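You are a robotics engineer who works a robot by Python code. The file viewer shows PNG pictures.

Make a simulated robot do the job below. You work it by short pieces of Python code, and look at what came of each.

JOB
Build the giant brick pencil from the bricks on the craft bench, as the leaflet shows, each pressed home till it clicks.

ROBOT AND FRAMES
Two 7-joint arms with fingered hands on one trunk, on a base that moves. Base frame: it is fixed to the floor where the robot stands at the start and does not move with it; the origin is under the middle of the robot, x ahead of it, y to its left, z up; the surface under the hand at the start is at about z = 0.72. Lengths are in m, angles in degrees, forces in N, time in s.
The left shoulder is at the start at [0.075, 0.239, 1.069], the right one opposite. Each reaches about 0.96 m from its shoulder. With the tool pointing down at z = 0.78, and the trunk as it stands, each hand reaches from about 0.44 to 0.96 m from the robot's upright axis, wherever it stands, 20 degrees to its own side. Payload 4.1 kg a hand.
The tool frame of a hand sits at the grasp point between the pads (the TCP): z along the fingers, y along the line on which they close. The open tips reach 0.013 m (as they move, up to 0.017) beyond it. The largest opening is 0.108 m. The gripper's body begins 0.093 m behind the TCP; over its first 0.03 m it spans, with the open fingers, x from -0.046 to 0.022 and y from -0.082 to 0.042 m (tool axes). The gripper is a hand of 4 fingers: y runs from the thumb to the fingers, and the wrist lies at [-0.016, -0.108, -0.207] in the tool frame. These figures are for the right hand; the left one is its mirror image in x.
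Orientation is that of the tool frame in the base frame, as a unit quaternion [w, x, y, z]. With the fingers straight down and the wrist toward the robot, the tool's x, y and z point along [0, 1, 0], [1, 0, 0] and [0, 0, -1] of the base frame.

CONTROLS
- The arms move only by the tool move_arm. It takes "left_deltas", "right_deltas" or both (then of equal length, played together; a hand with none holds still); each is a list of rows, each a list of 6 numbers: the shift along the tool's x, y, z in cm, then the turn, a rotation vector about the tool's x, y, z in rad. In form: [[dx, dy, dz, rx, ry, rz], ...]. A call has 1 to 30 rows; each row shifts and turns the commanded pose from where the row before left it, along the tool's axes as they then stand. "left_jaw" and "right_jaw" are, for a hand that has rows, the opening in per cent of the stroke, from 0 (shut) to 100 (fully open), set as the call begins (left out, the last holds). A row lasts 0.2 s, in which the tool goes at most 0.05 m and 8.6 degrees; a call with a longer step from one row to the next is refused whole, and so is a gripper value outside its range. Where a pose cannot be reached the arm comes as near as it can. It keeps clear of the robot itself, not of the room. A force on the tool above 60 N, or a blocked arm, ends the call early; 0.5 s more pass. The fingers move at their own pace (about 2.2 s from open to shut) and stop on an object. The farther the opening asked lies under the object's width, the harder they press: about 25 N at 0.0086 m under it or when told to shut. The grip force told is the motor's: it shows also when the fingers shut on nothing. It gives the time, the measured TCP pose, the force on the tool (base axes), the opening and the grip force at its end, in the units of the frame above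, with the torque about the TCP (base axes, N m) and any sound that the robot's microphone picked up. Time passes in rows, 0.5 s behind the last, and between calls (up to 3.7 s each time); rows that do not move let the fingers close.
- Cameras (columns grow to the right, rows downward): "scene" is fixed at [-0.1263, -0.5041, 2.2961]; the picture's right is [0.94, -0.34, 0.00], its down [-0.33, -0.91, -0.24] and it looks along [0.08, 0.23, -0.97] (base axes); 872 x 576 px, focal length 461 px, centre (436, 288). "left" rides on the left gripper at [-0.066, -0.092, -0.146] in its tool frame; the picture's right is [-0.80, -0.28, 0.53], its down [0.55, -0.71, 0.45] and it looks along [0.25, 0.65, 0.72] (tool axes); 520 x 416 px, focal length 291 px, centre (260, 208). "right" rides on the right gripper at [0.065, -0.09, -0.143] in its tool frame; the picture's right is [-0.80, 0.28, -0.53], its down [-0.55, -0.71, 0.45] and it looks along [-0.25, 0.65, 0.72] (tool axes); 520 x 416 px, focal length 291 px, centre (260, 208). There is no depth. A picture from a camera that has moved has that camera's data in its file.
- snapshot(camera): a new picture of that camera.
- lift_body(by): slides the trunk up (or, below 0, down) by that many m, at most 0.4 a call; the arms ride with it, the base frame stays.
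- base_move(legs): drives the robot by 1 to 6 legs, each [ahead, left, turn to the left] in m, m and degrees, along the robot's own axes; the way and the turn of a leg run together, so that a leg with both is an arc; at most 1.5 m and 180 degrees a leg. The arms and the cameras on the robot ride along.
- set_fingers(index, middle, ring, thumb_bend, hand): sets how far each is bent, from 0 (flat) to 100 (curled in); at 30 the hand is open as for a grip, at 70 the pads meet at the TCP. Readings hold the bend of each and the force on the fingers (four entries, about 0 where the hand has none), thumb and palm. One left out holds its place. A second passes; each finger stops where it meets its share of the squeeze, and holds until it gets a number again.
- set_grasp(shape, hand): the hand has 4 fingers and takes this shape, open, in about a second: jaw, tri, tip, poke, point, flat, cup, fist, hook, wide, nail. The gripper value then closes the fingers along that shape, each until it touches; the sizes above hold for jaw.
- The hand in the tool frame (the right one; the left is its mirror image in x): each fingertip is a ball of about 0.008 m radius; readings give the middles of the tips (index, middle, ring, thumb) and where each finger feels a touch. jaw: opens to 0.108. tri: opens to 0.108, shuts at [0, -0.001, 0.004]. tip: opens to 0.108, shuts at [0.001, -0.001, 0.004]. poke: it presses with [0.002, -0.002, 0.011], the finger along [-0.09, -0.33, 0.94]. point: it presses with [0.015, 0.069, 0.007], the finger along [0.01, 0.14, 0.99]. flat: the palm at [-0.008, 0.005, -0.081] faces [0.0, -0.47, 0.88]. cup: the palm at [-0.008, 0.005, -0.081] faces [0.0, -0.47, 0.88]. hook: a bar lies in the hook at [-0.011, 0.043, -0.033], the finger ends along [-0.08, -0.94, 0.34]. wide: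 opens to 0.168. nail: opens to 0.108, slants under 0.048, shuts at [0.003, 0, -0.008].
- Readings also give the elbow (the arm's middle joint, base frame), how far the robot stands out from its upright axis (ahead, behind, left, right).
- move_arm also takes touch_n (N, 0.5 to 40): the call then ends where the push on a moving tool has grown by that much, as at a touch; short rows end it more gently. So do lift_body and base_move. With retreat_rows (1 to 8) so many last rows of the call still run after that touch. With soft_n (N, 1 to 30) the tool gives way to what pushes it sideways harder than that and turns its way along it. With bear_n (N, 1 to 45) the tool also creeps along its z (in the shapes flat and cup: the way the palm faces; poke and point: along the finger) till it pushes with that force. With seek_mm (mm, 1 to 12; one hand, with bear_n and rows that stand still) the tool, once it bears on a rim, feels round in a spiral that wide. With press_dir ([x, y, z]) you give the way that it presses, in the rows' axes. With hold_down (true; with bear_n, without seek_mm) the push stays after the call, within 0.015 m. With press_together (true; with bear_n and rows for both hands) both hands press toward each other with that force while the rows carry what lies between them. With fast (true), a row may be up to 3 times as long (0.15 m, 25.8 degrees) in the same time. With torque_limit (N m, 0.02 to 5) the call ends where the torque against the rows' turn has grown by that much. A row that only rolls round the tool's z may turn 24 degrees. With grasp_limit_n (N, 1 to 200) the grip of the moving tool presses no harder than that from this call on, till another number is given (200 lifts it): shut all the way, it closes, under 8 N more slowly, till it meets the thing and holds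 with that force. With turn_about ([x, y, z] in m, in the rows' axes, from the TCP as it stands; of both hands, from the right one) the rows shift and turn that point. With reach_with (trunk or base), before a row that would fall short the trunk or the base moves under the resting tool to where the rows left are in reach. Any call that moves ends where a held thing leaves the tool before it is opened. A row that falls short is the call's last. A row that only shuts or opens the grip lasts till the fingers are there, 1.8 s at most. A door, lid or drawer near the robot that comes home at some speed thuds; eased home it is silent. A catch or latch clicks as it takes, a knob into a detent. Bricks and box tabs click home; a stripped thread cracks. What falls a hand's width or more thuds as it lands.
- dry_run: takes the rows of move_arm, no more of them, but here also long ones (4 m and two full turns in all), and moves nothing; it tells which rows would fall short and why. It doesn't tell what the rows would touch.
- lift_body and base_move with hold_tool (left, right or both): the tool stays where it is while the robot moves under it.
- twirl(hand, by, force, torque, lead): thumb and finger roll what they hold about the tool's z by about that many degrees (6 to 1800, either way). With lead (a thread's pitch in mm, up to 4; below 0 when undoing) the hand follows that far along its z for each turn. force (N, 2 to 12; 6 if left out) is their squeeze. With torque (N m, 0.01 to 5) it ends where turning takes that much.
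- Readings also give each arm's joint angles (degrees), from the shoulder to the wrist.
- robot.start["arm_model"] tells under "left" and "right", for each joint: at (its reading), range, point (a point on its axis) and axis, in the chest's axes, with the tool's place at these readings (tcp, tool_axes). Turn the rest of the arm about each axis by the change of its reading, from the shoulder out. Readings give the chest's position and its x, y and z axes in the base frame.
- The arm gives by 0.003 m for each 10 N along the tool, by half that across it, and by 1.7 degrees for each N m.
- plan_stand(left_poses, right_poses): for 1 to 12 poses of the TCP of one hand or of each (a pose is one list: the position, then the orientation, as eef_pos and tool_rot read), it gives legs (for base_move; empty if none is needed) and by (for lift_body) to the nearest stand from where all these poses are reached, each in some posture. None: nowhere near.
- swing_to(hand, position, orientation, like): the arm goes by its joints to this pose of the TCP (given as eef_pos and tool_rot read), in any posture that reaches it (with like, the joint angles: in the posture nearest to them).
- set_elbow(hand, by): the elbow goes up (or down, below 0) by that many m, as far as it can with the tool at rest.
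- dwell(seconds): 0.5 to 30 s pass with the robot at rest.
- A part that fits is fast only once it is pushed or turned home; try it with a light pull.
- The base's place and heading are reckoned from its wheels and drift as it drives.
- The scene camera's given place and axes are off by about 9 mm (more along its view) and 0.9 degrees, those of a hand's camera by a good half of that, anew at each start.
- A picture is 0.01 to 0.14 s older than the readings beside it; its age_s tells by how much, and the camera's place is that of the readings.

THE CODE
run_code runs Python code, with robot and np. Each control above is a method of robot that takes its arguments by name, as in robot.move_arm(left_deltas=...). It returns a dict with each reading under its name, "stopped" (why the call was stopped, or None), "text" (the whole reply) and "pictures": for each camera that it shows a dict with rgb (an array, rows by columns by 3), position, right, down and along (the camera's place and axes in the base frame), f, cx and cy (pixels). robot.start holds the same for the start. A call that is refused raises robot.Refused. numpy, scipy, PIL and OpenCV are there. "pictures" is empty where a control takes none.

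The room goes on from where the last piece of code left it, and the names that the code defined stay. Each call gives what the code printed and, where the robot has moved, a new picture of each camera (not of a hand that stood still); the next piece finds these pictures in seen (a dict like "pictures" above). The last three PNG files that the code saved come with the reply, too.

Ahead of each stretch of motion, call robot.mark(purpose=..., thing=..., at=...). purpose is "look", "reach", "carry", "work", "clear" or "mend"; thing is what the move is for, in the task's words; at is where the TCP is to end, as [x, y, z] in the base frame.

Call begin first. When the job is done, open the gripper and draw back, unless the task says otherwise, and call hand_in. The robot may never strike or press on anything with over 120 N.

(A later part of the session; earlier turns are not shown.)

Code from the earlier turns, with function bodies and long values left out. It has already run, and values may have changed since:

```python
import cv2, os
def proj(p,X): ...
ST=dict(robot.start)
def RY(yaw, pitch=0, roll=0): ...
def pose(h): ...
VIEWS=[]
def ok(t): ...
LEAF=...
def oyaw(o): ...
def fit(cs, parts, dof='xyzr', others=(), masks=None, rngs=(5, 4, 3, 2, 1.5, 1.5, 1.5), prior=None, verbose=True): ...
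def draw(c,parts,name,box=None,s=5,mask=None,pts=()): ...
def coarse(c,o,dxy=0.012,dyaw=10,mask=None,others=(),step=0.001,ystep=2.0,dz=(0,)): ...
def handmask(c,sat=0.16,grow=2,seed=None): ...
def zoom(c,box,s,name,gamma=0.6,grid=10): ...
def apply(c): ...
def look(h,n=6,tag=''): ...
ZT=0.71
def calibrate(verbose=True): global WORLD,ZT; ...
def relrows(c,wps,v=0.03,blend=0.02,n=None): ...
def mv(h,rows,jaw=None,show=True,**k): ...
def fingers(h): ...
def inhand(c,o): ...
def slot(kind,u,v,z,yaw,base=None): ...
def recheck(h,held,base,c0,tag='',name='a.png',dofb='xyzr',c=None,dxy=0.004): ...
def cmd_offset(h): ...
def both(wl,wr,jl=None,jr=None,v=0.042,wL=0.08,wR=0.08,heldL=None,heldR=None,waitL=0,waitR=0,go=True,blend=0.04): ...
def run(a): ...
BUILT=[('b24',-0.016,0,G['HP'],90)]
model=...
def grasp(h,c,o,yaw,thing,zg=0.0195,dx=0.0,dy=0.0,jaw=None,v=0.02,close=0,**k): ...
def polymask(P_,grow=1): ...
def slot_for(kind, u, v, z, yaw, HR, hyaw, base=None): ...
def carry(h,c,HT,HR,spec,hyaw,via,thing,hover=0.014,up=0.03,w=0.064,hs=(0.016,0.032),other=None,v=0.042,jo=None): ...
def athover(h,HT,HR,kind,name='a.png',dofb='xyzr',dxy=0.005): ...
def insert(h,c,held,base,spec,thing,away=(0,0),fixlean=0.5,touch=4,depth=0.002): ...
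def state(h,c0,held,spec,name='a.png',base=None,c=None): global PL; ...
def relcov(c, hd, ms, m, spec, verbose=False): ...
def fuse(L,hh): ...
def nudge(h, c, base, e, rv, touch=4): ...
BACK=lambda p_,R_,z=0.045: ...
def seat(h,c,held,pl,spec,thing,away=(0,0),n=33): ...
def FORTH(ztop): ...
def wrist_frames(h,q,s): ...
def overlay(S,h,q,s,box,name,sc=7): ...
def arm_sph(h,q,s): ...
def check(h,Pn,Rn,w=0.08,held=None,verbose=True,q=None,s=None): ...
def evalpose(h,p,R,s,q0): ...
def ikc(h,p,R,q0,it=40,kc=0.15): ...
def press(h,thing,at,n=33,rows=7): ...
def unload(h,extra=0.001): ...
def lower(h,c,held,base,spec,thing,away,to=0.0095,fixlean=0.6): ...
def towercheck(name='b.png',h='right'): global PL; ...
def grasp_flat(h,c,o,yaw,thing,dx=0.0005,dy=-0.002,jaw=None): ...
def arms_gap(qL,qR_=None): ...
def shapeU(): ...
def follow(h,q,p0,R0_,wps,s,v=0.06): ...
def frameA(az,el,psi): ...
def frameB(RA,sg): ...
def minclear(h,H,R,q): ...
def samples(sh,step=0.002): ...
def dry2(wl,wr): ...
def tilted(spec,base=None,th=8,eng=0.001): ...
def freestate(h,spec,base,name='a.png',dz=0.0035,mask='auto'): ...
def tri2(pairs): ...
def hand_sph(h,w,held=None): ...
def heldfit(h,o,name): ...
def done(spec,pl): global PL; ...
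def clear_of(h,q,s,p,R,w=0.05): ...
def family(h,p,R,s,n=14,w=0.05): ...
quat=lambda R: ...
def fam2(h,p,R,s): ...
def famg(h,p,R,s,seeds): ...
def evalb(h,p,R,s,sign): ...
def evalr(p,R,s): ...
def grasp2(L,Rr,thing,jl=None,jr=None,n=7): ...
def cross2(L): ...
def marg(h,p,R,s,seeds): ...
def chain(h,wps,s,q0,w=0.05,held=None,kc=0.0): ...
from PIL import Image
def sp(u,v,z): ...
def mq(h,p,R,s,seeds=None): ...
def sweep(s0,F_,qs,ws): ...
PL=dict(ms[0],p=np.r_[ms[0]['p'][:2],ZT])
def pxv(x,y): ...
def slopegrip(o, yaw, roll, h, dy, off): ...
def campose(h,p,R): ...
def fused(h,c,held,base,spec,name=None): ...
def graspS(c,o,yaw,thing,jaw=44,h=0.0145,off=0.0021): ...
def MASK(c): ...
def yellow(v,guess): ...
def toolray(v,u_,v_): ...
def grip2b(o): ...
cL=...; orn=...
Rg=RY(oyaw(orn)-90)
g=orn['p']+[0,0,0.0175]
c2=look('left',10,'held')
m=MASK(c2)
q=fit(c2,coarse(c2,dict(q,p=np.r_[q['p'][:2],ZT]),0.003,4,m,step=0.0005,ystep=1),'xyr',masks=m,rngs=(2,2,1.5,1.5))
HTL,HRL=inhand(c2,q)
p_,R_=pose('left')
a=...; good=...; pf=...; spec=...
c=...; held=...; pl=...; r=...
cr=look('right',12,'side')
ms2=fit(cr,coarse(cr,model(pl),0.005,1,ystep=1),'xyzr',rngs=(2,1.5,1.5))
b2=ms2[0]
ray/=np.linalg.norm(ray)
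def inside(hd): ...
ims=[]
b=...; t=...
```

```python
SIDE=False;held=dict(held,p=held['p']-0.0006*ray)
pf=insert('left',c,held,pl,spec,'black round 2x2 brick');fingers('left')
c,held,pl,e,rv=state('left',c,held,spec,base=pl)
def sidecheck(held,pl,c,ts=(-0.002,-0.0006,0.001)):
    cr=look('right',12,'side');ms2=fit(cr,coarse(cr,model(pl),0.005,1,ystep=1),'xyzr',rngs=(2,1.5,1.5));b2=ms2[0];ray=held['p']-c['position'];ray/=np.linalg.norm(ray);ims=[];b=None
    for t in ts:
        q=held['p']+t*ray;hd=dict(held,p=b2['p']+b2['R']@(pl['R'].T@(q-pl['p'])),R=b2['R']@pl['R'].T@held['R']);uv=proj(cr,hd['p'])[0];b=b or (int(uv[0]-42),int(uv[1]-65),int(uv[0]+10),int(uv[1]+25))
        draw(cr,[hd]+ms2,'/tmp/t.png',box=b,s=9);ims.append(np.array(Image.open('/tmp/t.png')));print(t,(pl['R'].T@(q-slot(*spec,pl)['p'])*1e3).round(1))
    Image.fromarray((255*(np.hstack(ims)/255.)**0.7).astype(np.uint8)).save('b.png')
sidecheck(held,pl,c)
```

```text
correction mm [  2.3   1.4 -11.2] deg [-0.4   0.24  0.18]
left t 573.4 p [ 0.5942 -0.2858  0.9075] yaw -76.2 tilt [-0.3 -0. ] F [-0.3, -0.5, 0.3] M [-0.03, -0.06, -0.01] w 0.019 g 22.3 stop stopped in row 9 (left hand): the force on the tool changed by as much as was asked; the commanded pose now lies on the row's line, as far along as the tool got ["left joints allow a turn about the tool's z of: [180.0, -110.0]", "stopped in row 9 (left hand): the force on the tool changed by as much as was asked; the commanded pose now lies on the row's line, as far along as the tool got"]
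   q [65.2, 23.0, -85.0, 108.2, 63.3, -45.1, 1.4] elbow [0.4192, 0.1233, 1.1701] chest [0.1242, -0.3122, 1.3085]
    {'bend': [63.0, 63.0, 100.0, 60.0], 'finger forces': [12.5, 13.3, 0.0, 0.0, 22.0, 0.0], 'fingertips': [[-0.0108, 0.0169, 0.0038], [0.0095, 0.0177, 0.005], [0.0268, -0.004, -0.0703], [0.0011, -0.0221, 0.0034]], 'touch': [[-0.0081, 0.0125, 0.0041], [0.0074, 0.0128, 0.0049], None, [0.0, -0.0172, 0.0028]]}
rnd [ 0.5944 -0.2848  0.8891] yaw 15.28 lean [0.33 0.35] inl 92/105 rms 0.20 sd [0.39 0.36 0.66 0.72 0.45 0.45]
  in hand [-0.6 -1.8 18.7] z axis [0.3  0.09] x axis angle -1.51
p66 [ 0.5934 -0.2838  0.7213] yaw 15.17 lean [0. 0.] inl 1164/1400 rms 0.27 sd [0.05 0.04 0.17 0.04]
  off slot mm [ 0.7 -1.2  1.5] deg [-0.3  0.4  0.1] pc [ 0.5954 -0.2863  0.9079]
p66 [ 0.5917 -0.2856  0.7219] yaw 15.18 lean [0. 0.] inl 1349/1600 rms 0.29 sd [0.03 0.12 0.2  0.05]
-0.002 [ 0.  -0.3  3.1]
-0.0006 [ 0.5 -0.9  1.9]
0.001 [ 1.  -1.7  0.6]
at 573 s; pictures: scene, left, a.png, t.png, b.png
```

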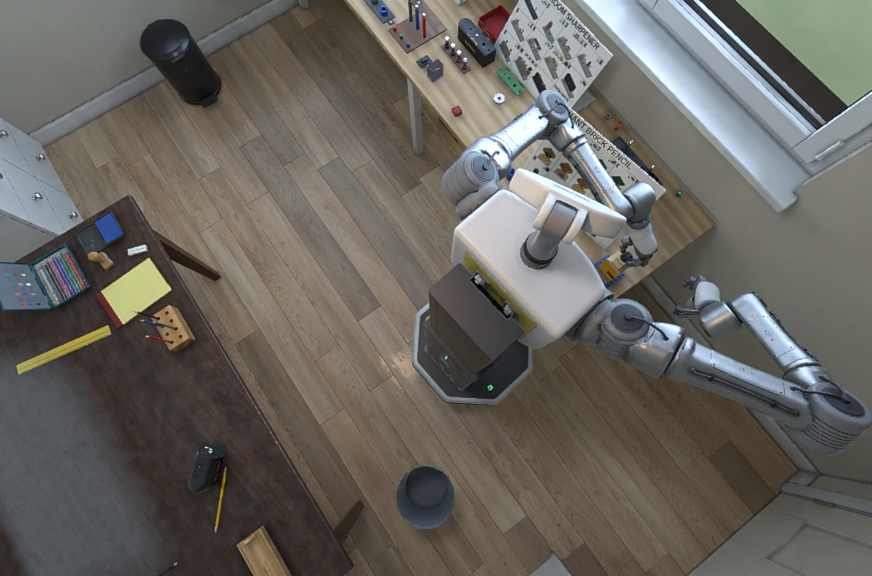

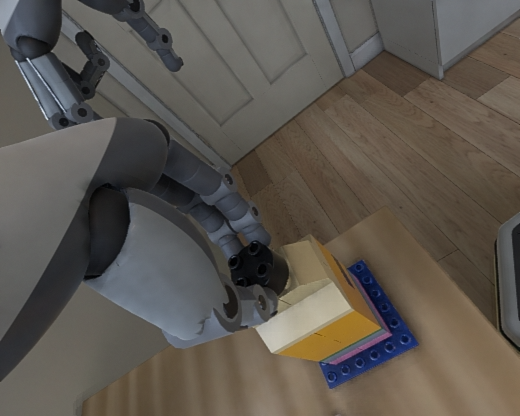

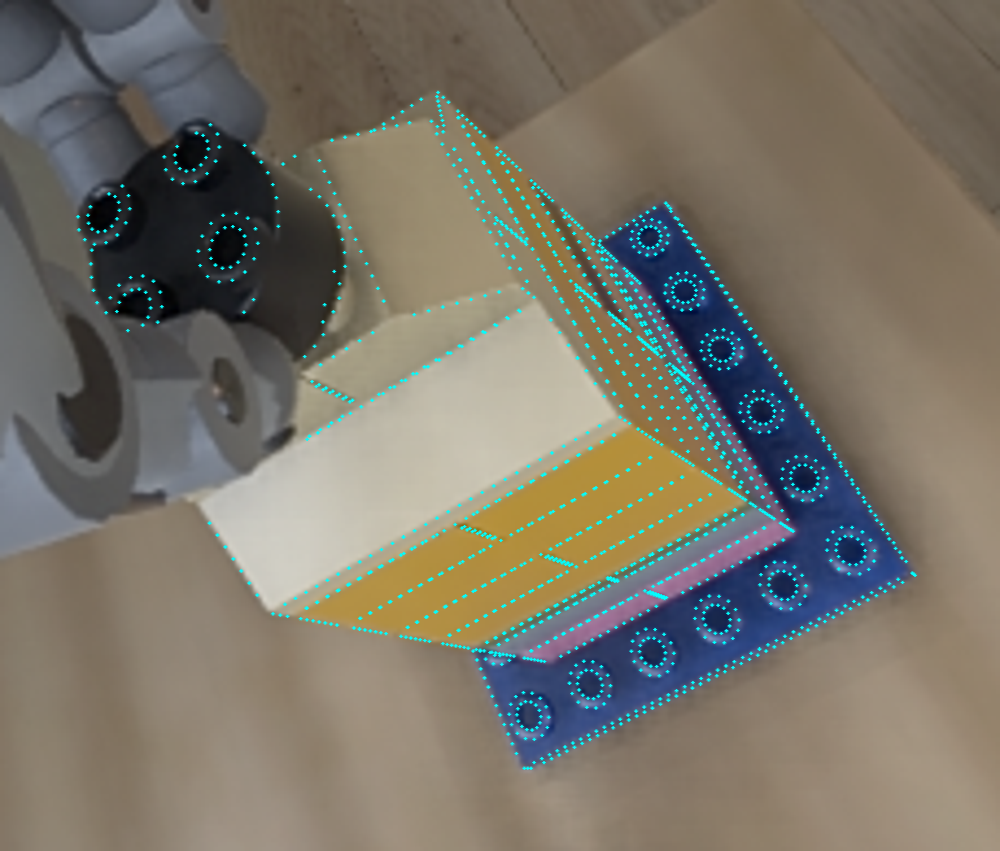

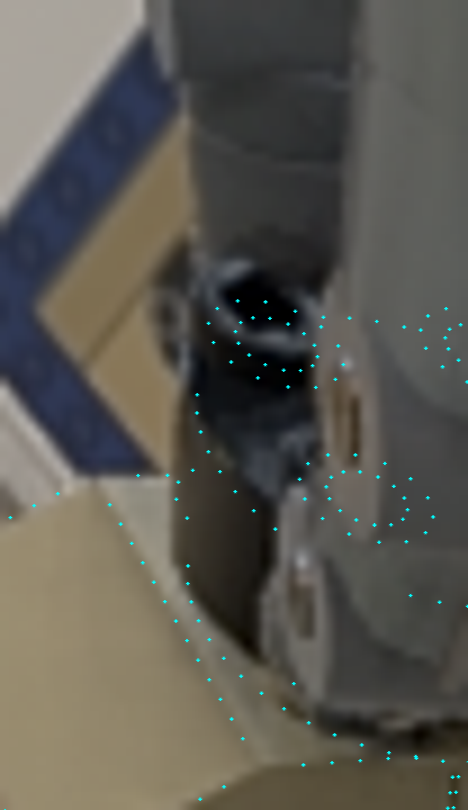

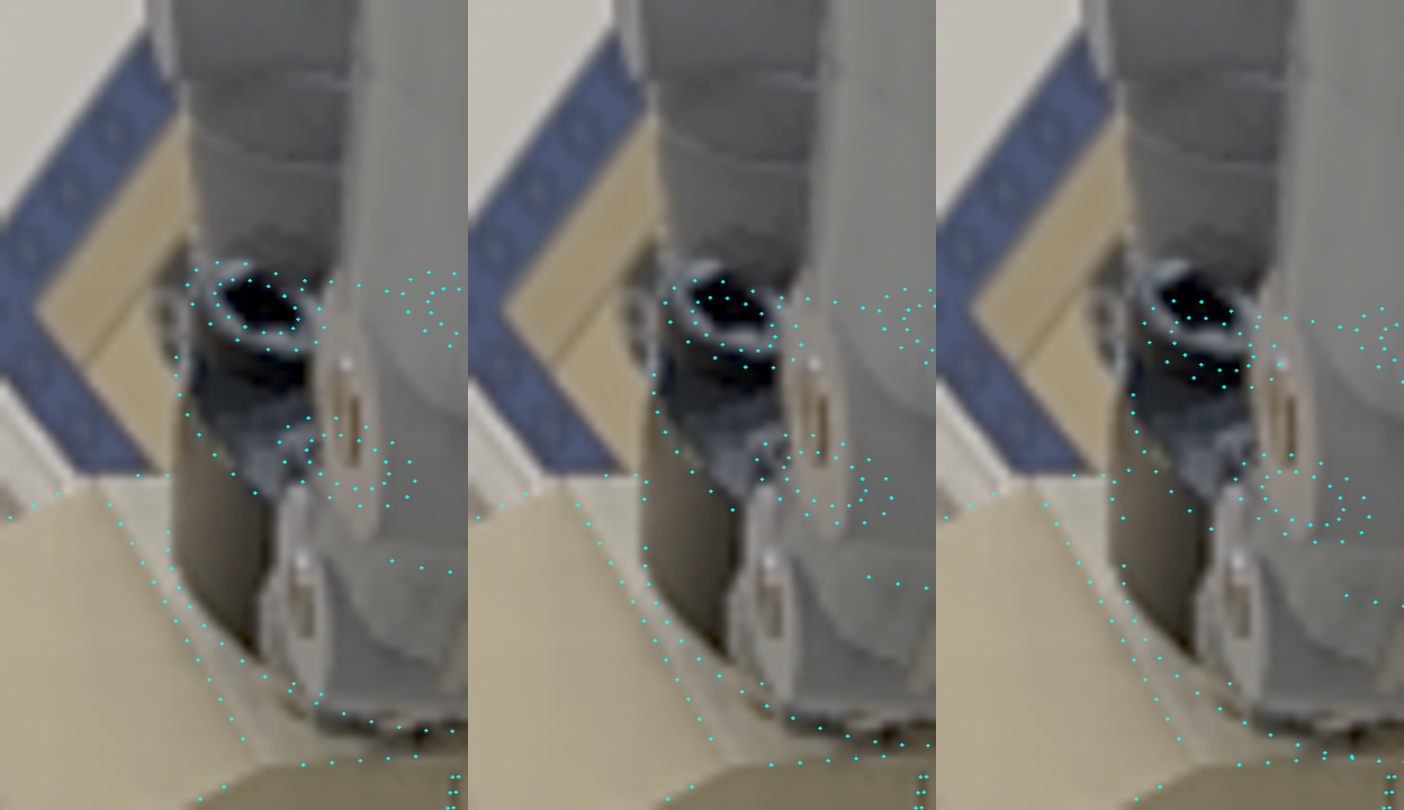

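```python
clk=press('left','black round 2x2 brick',pf,21,7);print(clk)
c,held,pl,e,rv=state('left',c,held,spec,base=pl);sidecheck(held,pl,c)
```

```text
left t 575.3 p [ 0.5953 -0.2854  0.9036] yaw -76.3 tilt [-0.6  0.2] F [-1.5, 1.4, 20.0] M [0.02, 0.0, -0.01] w 0.0202 g 24.8 stop None ["left joints allow a turn about the tool's z of: [180.0, -110.0]", 'heard: click']
   q [64.7, 22.7, -85.2, 107.4, 63.0, -44.6, 0.9] elbow [0.4183, 0.119, 1.1695] chest [0.1212, -0.3112, 1.3086]
    {'bend': [64.0, 64.0, 100.0, 59.0], 'finger forces': [14.3, 17.2, 0.1, 0.1, 28.5, 0.1], 'fingertips': [[-0.0098, 0.016, 0.0046], [0.0092, 0.015, 0.0045], [0.0268, -0.004, -0.0703], [0.0011, -0.0221, 0.0034]], 'touch': [[-0.0077, 0.012, 0.0038], [0.0056, 0.0121, 0.0042], None, [0.0006, -0.0167, 0.003]]}
True
rnd [ 0.5937 -0.2829  0.8862] yaw 15.22 lean [-0.15 -0.23] inl 82/87 rms 0.24 sd [0.56 0.47 0.86 0.89 0.7  0.53]
  in hand [-0.9 -3.1 16.5] z axis [-0.01  0.77] x axis angle -1.44
p66 [ 0.5934 -0.2825  0.7209] yaw 15.09 lean [0. 0.] inl 1144/1403 rms 0.29 sd [0.05 0.05 0.18 0.05]
  off slot mm [ 0.2 -0.4 -1. ] deg [ 0.2 -0.2  0.1] pc [ 0.5952 -0.2856  0.9028]
p66 [ 0.5916 -0.2854  0.7222] yaw 15.24 lean [0. 0.] inl 1344/1581 rms 0.29 sd [0.03 0.11 0.2  0.05]
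-0.002 [-0.5  0.5  0.6]
-0.0006 [ 0.  -0.1 -0.5]
0.001 [ 0.5 -0.9 -1.8]
at 575 s; pictures: scene, left, a.png, t.png, b.png
```

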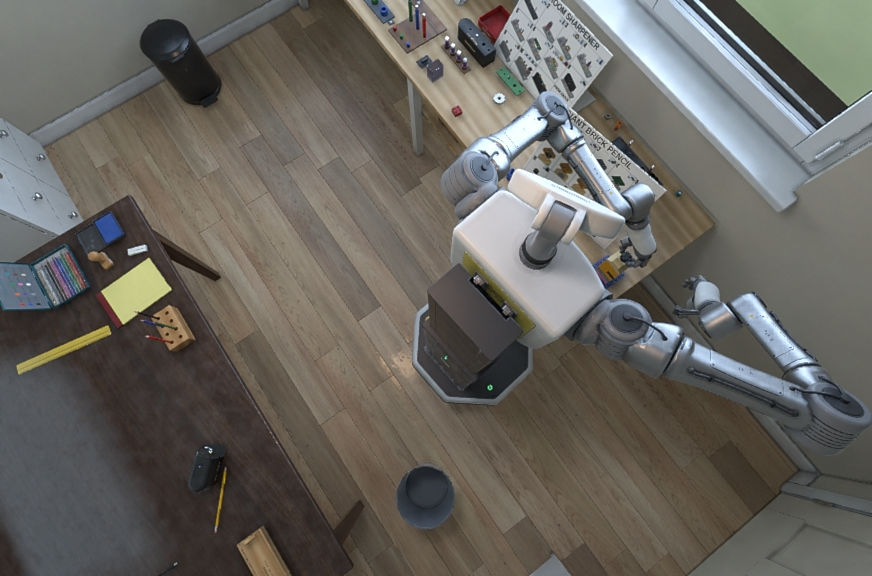

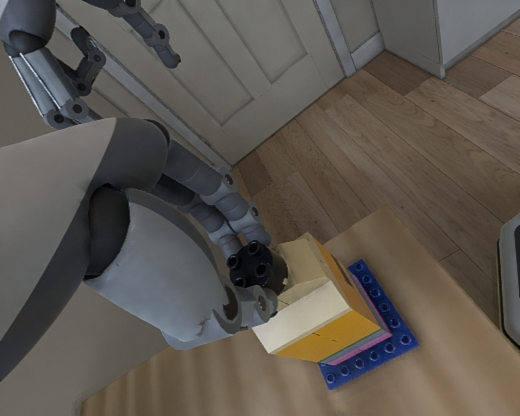

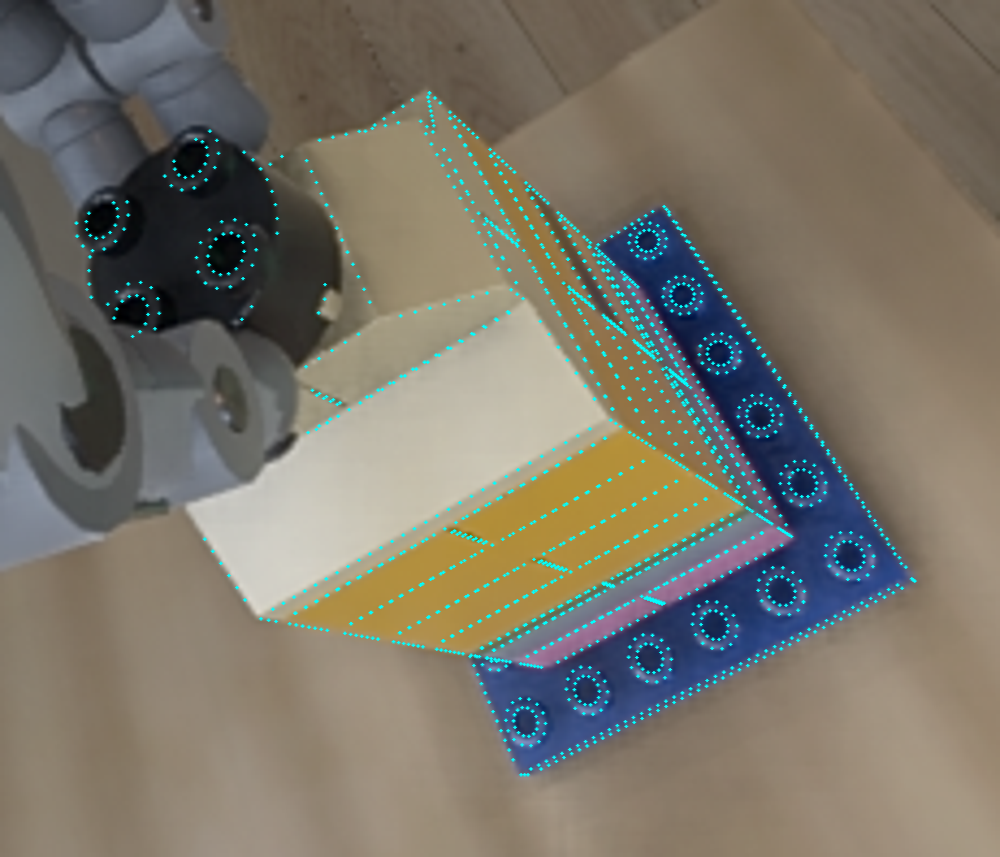

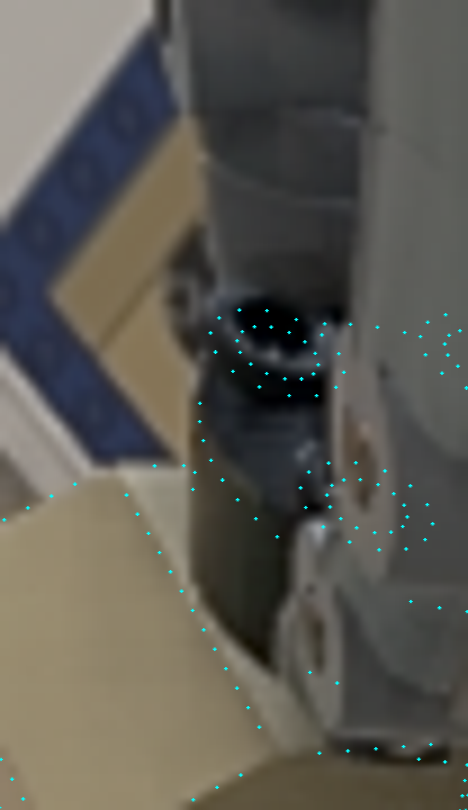

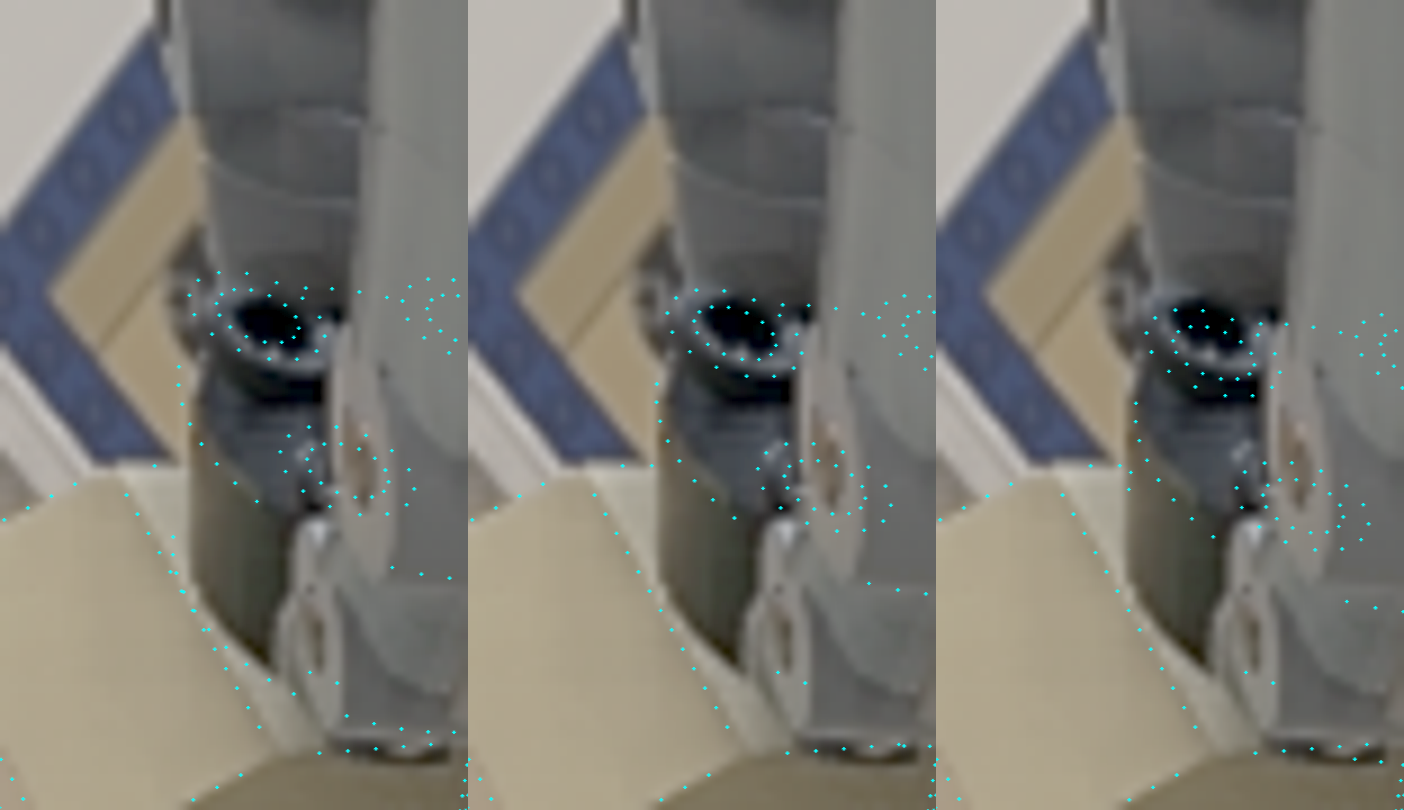

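```python
done(spec,pl);robot.mark(purpose='clear',thing='giant brick pencil',at=[0.46,0.02,0.97])
off=cmd_offset('left');print(off);R_=pose('left')[1];d=np.array([0,0,-off[2]+0.001])
r=mv('left',[list(R_.T@(d*f)*100)+[0,0,0] for f in (0.5,0.3,0.2)])
p_,R_=pose('left')
wl=[(p_+[0,0,0.065],R_),((0.54,-0.15,0.975),RY(-72)),((0.46,0.02,0.97),RY(-62))]
a,good=both(wl,None,jl=100,wL=0.108,waitL=3,blend=0.03)
if good:
    r=run(a);fingers('left')
    cr,ms=towercheck('b.png');cL=look('left',10,'end');m=fit(cL,coarse(cL,model(),0.005,2,ystep=1),'xyzr',rngs=(2,1.5,1.5));draw(cL,m,'a.png')
    print('plate moved from start',PL['p'][:2]-np.array(WORLD['plate'][:2]),oyaw(PL)-WORLD['plate'][2],len(BUILT))
```

```text
[-0.00039654 -0.00065906 -0.00908089]
left t 576.4 p [ 0.5956 -0.2855  0.9047] yaw -76.2 tilt [-0.6 -0.1] F [0.9, -1.4, 2.6] M [0.0, -0.02, -0.01] w 0.0193 g 25.2 stop None ["left joints allow a turn about the tool's z of: [180.0, -110.0]"]
   q [64.8, 23.0, -85.1, 107.9, 63.1, -44.9, 1.1] elbow [0.4168, 0.1212, 1.1686] chest [0.1237, -0.313, 1.3075]
left rows 12 margin (7, 10) q [ 53.  76. -75. 137.  78. -39. -15.] {'hand-tower': (0.018, 0, 13)}
rows 15 dry: every row is in reach
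left t 582.5 p [0.4605 0.0196 0.9705] yaw -62.1 tilt [0.2 0.2] F [0.6, 0.7, -0.1] M [0.0, -0.03, 0.03] w 0.1044 g 0.0 stop None ["left joints allow a turn about the tool's z of: [220.0, -40.0]"]
   q [56.8, 75.9, -79.8, 137.7, 75.9, -36.9, -11.7] elbow [0.1659, 0.3219, 1.2943] chest [0.1218, -0.3109, 1.3057]
    {'bend': [31.0, 30.0, 95.0, 31.0], 'finger forces': [0.1, 0.1, 0.1, 0.1, 0.0, 0.0], 'fingertips': [[-0.0101, 0.061, 0.0035], [0.0093, 0.062, 0.0036], [0.0267, -0.0078, -0.0603], [0.0071, -0.0604, 0.0029]], 'touch': [[-0.0082, 0.0113, 0.0045], [0.0058, 0.0135, 0.0036], None, [0.0, -0.0172, 0.0029]]}
p66 [ 0.5933 -0.2848  0.7218] yaw 14.79 lean [0. 0.] inl 1469/1703 rms 0.29 sd [0.03 0.09 0.14 0.05]
p66 [ 0.5935 -0.2856  0.7198] yaw 15.03 lean [0. 0.] inl 1266/1613 rms 0.31 sd [0.16 0.26 0.23 0.12]
plate moved from start [-0.01069067  0.01630519] -0.9106393601283944 20
at 583 s; pictures: scene, left, b.png, a.png
```

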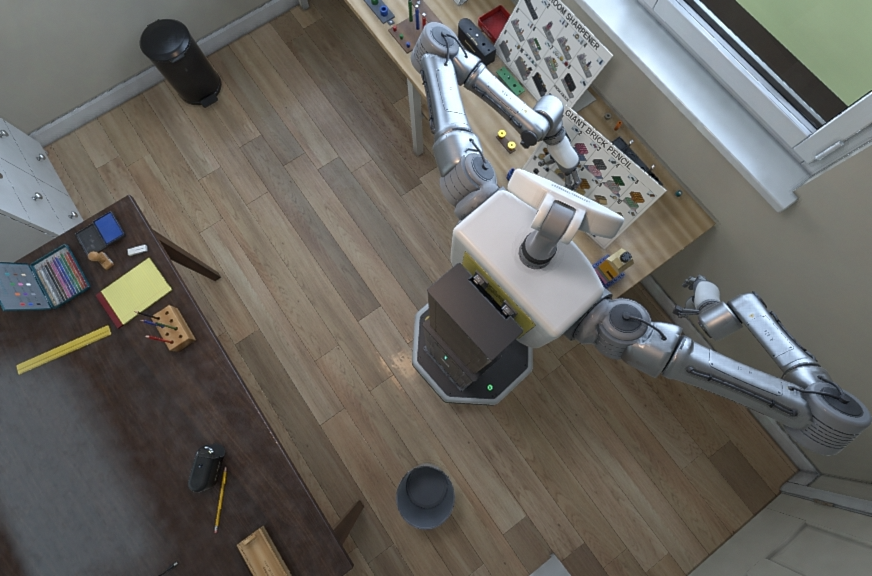

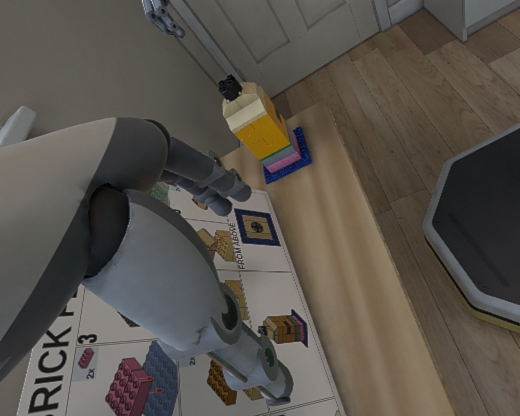

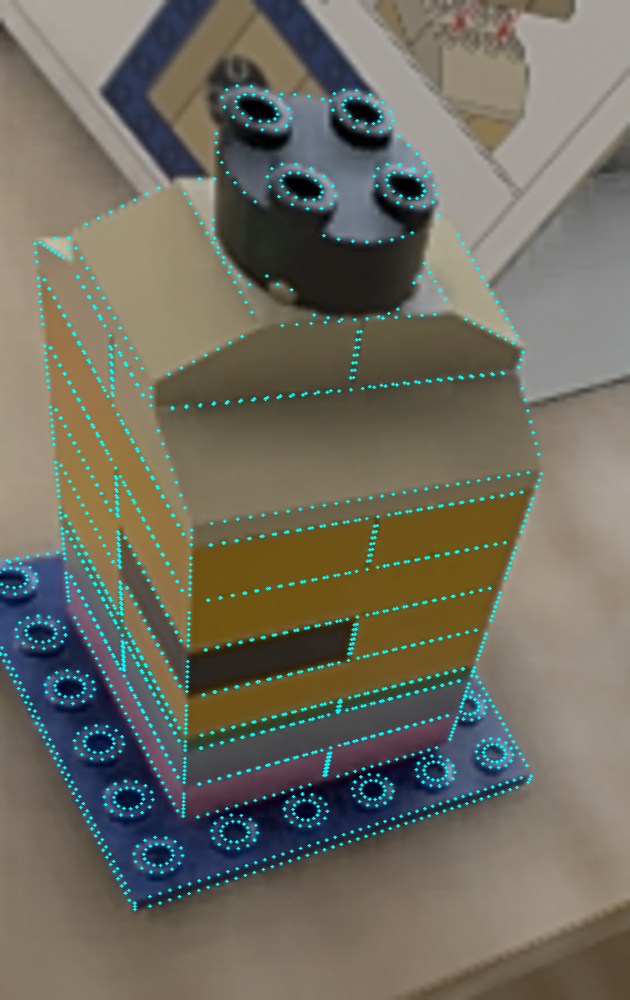

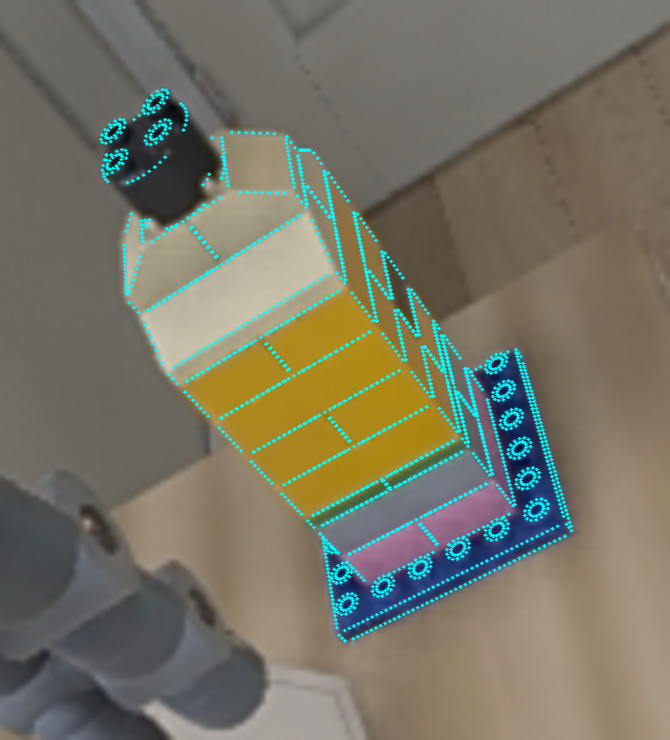

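```python
p0_,p1_,up=LEAF['pencil'];ex=p1_-p0_
def rect(v,W=1400,Hh=1000,s0=-0.03,s1=1.03,t0=1.03,t1=-0.03):
    s,t=np.meshgrid(np.linspace(s0,s1,W),np.linspace(t0,t1,Hh));X=p0_+s.reshape(-1,1)*ex+t.reshape(-1,1)*up
    uv=proj(v,X).astype(np.float32).reshape(Hh,W,2)-0.5;return cv2.remap(v['rgb'],uv[...,0],uv[...,1],cv2.INTER_CUBIC)
# best stored views of the bottom row
best=[]
for v in VIEWS:
    X=np.array([p0_+s*ex+t*up for s in (0.5,0.72) for t in (0.03,0.3)])
    if ((X-v['position'])@v['along']).min()<0.05:continue
    uv=proj(v,X)
    if (uv>2).all() and (uv[:,0]<518).all() and (uv[:,1]<414).all():
        a_,b_=uv[1]-uv[0],uv[2]-uv[0];m=handmask(v)
        best.append((round(abs(a_[0]*b_[1]-a_[1]*b_[0])),v['id'],v['hand'],v['tag']))
best.sort(reverse=True);print(best[:12])
ims=[rect(VIEWS[i],500,420,0.42,0.8,0.36,-0.02) for _,i,*_ in best[:6]]
Image.fromarray((255*(np.vstack([np.hstack(ims[:3]),np.hstack(ims[3:6])])/255.)**0.7).astype(np.uint8)).save('a.png')
s_now=robot.snapshot(camera='scene')['pictures']['scene']['rgb'];s_0=robot.start['pictures']['scene']['rgb']
b=(340,0,730,330);Image.fromarray(np.hstack([np.array(Image.fromarray(x).crop(b).resize((858,726),Image.LANCZOS)) for x in (s_0,s_now)])).save('b.png')
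Image.fromarray(np.hstack([np.array(Image.fromarray((255*(cr['rgb']/255.)**0.7).astype(np.uint8)).crop((0,10,170,250)).resize((680,960),Image.BICUBIC)),np.array(Image.fromarray((255*(cL['rgb']/255.)**0.7).astype(np.uint8)).crop((205,45,325,205)).resize((720,960),Image.BICUBIC))])).save('c.png')
```

```text
[(10487, 5, 'right', 'pink1'), (8248, 209, 'left', 'held'), (8248, 208, 'left', 'held'), (8218, 207, 'left', 'down'), (6581, 55, 'left', 'green1 held'), (6456, 2, 'right', 'leaflet'), (6325, 56, 'left', 'green1 lifted'), (6079, 205, 'left', 's2a'), (5392, 54, 'left', 'green1 under'), (4709, 3, 'right', 'stand'), (4627, 188, 'left', 'side'), (4627, 187, 'left', 'side')]
at 583 s; pictures: a.png, b.png, c.png
```

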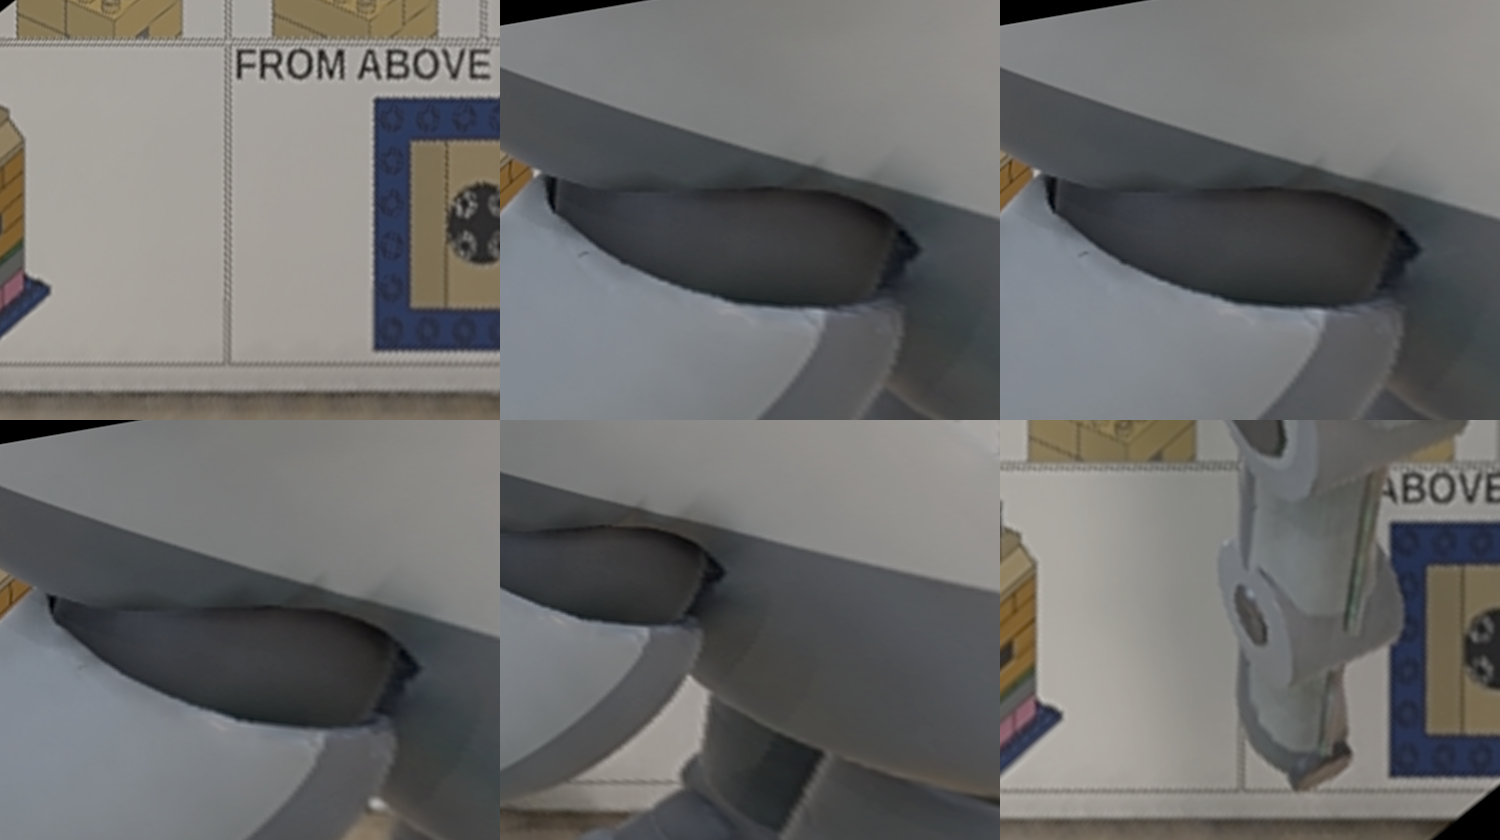

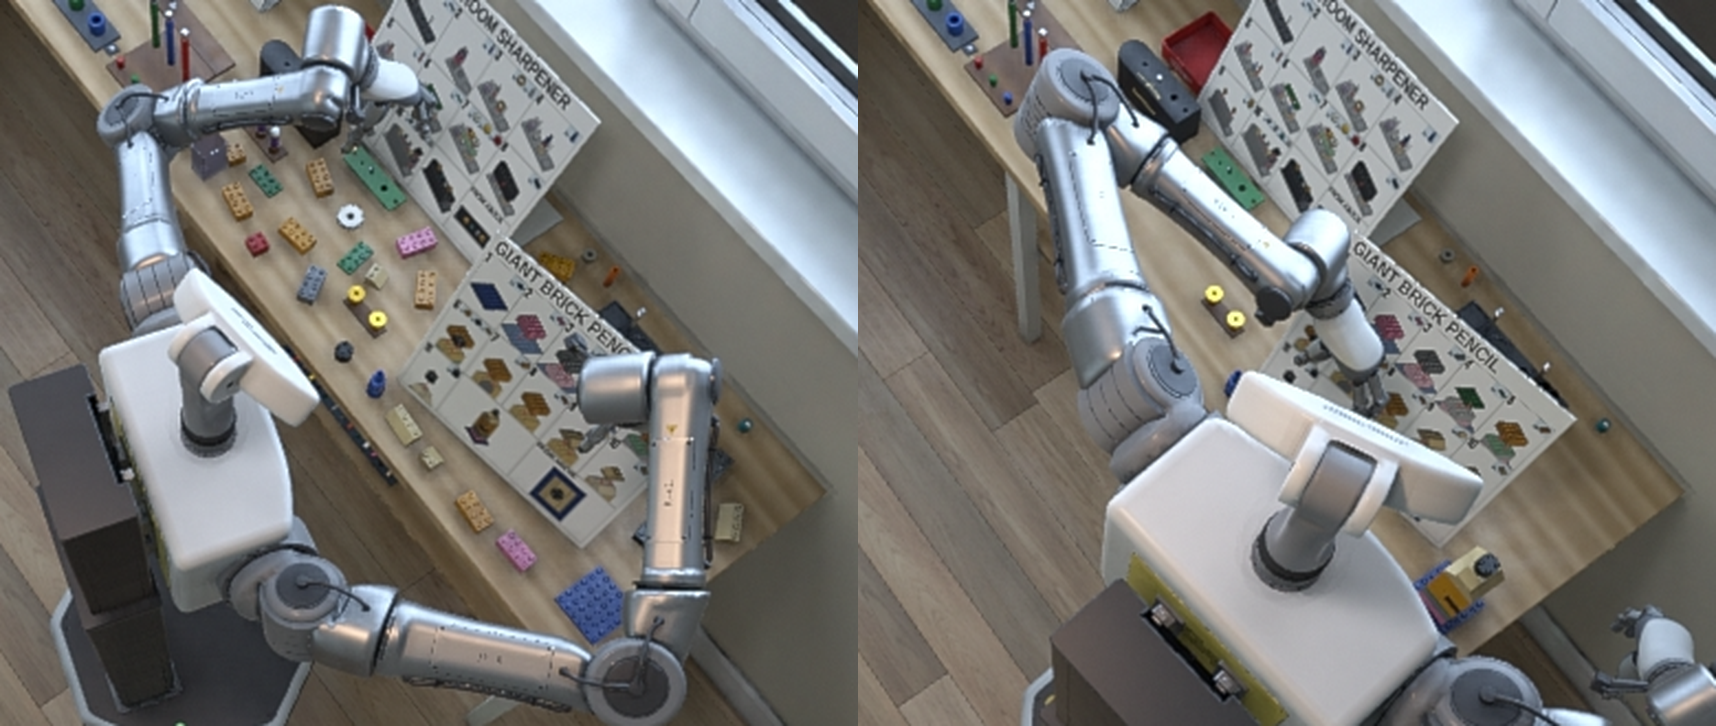

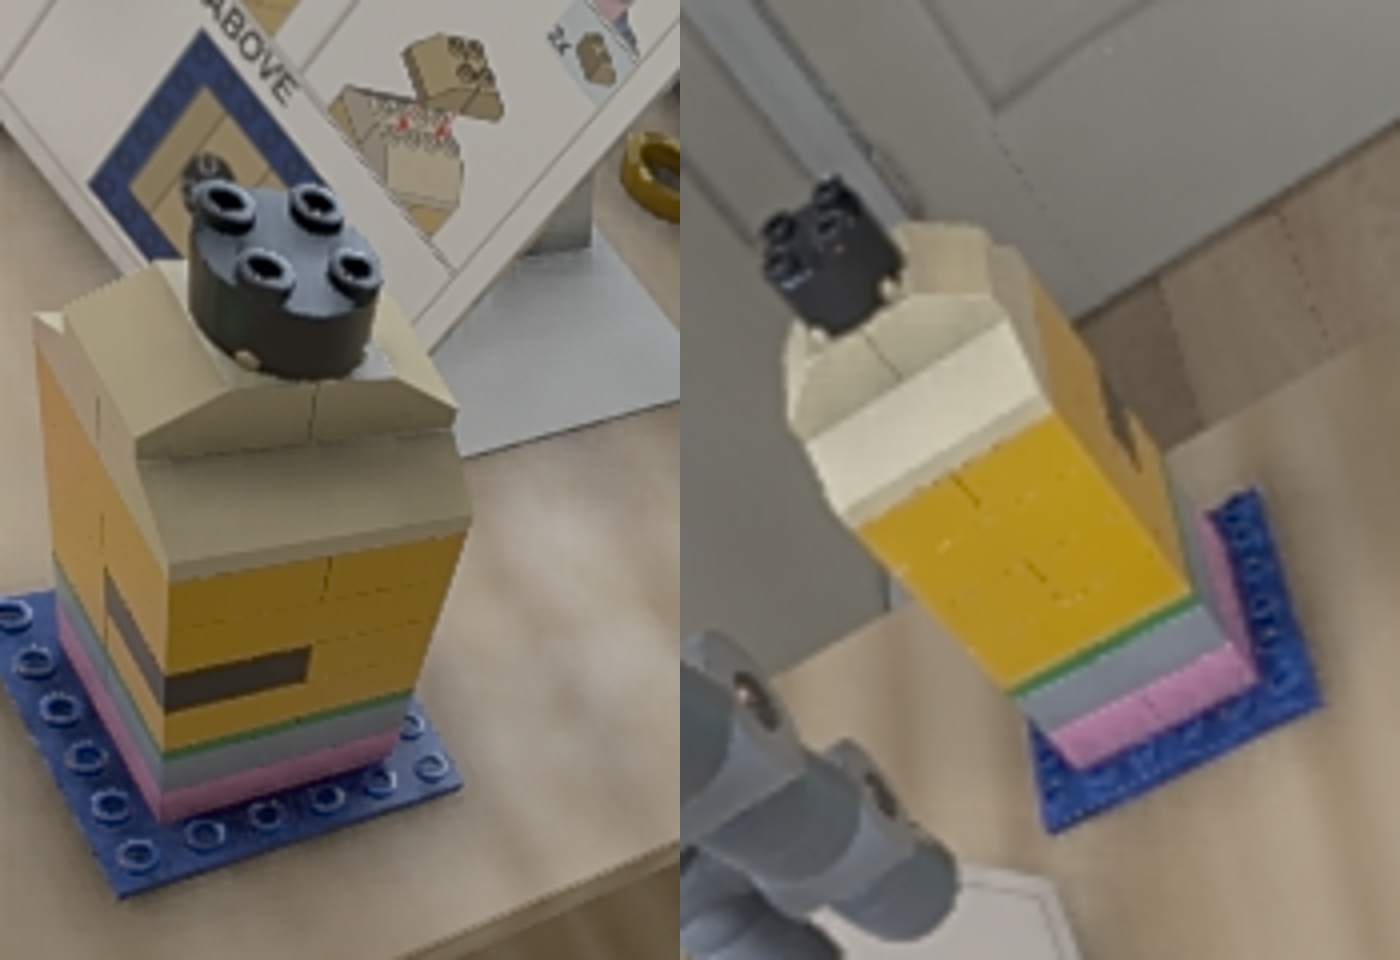

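```python
ims=[rect(VIEWS[i],620,640,0.27,0.55,0.36,-0.02) for i in (5,2)]
Image.fromarray((255*(np.hstack(ims)/255.)**0.65).astype(np.uint8)).save('a.png')
print(ST['left_gripper_width'],ST['right_gripper_width'],pose('left')[0],pose('right')[0])
```

```text
0.1044 0.0775 [0.4605 0.0196 0.9705] [ 0.6756 -0.4732  0.949 ]
at 583 s; pictures: a.png
```

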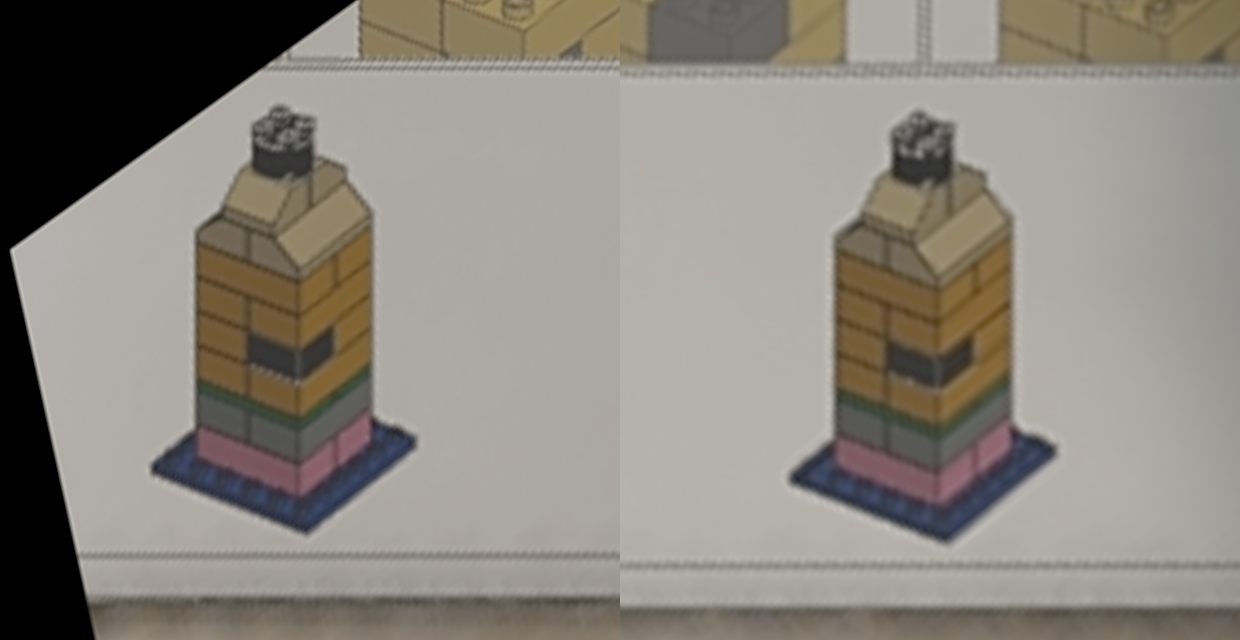

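Request:
hand_in()

```text
Handed in.
```

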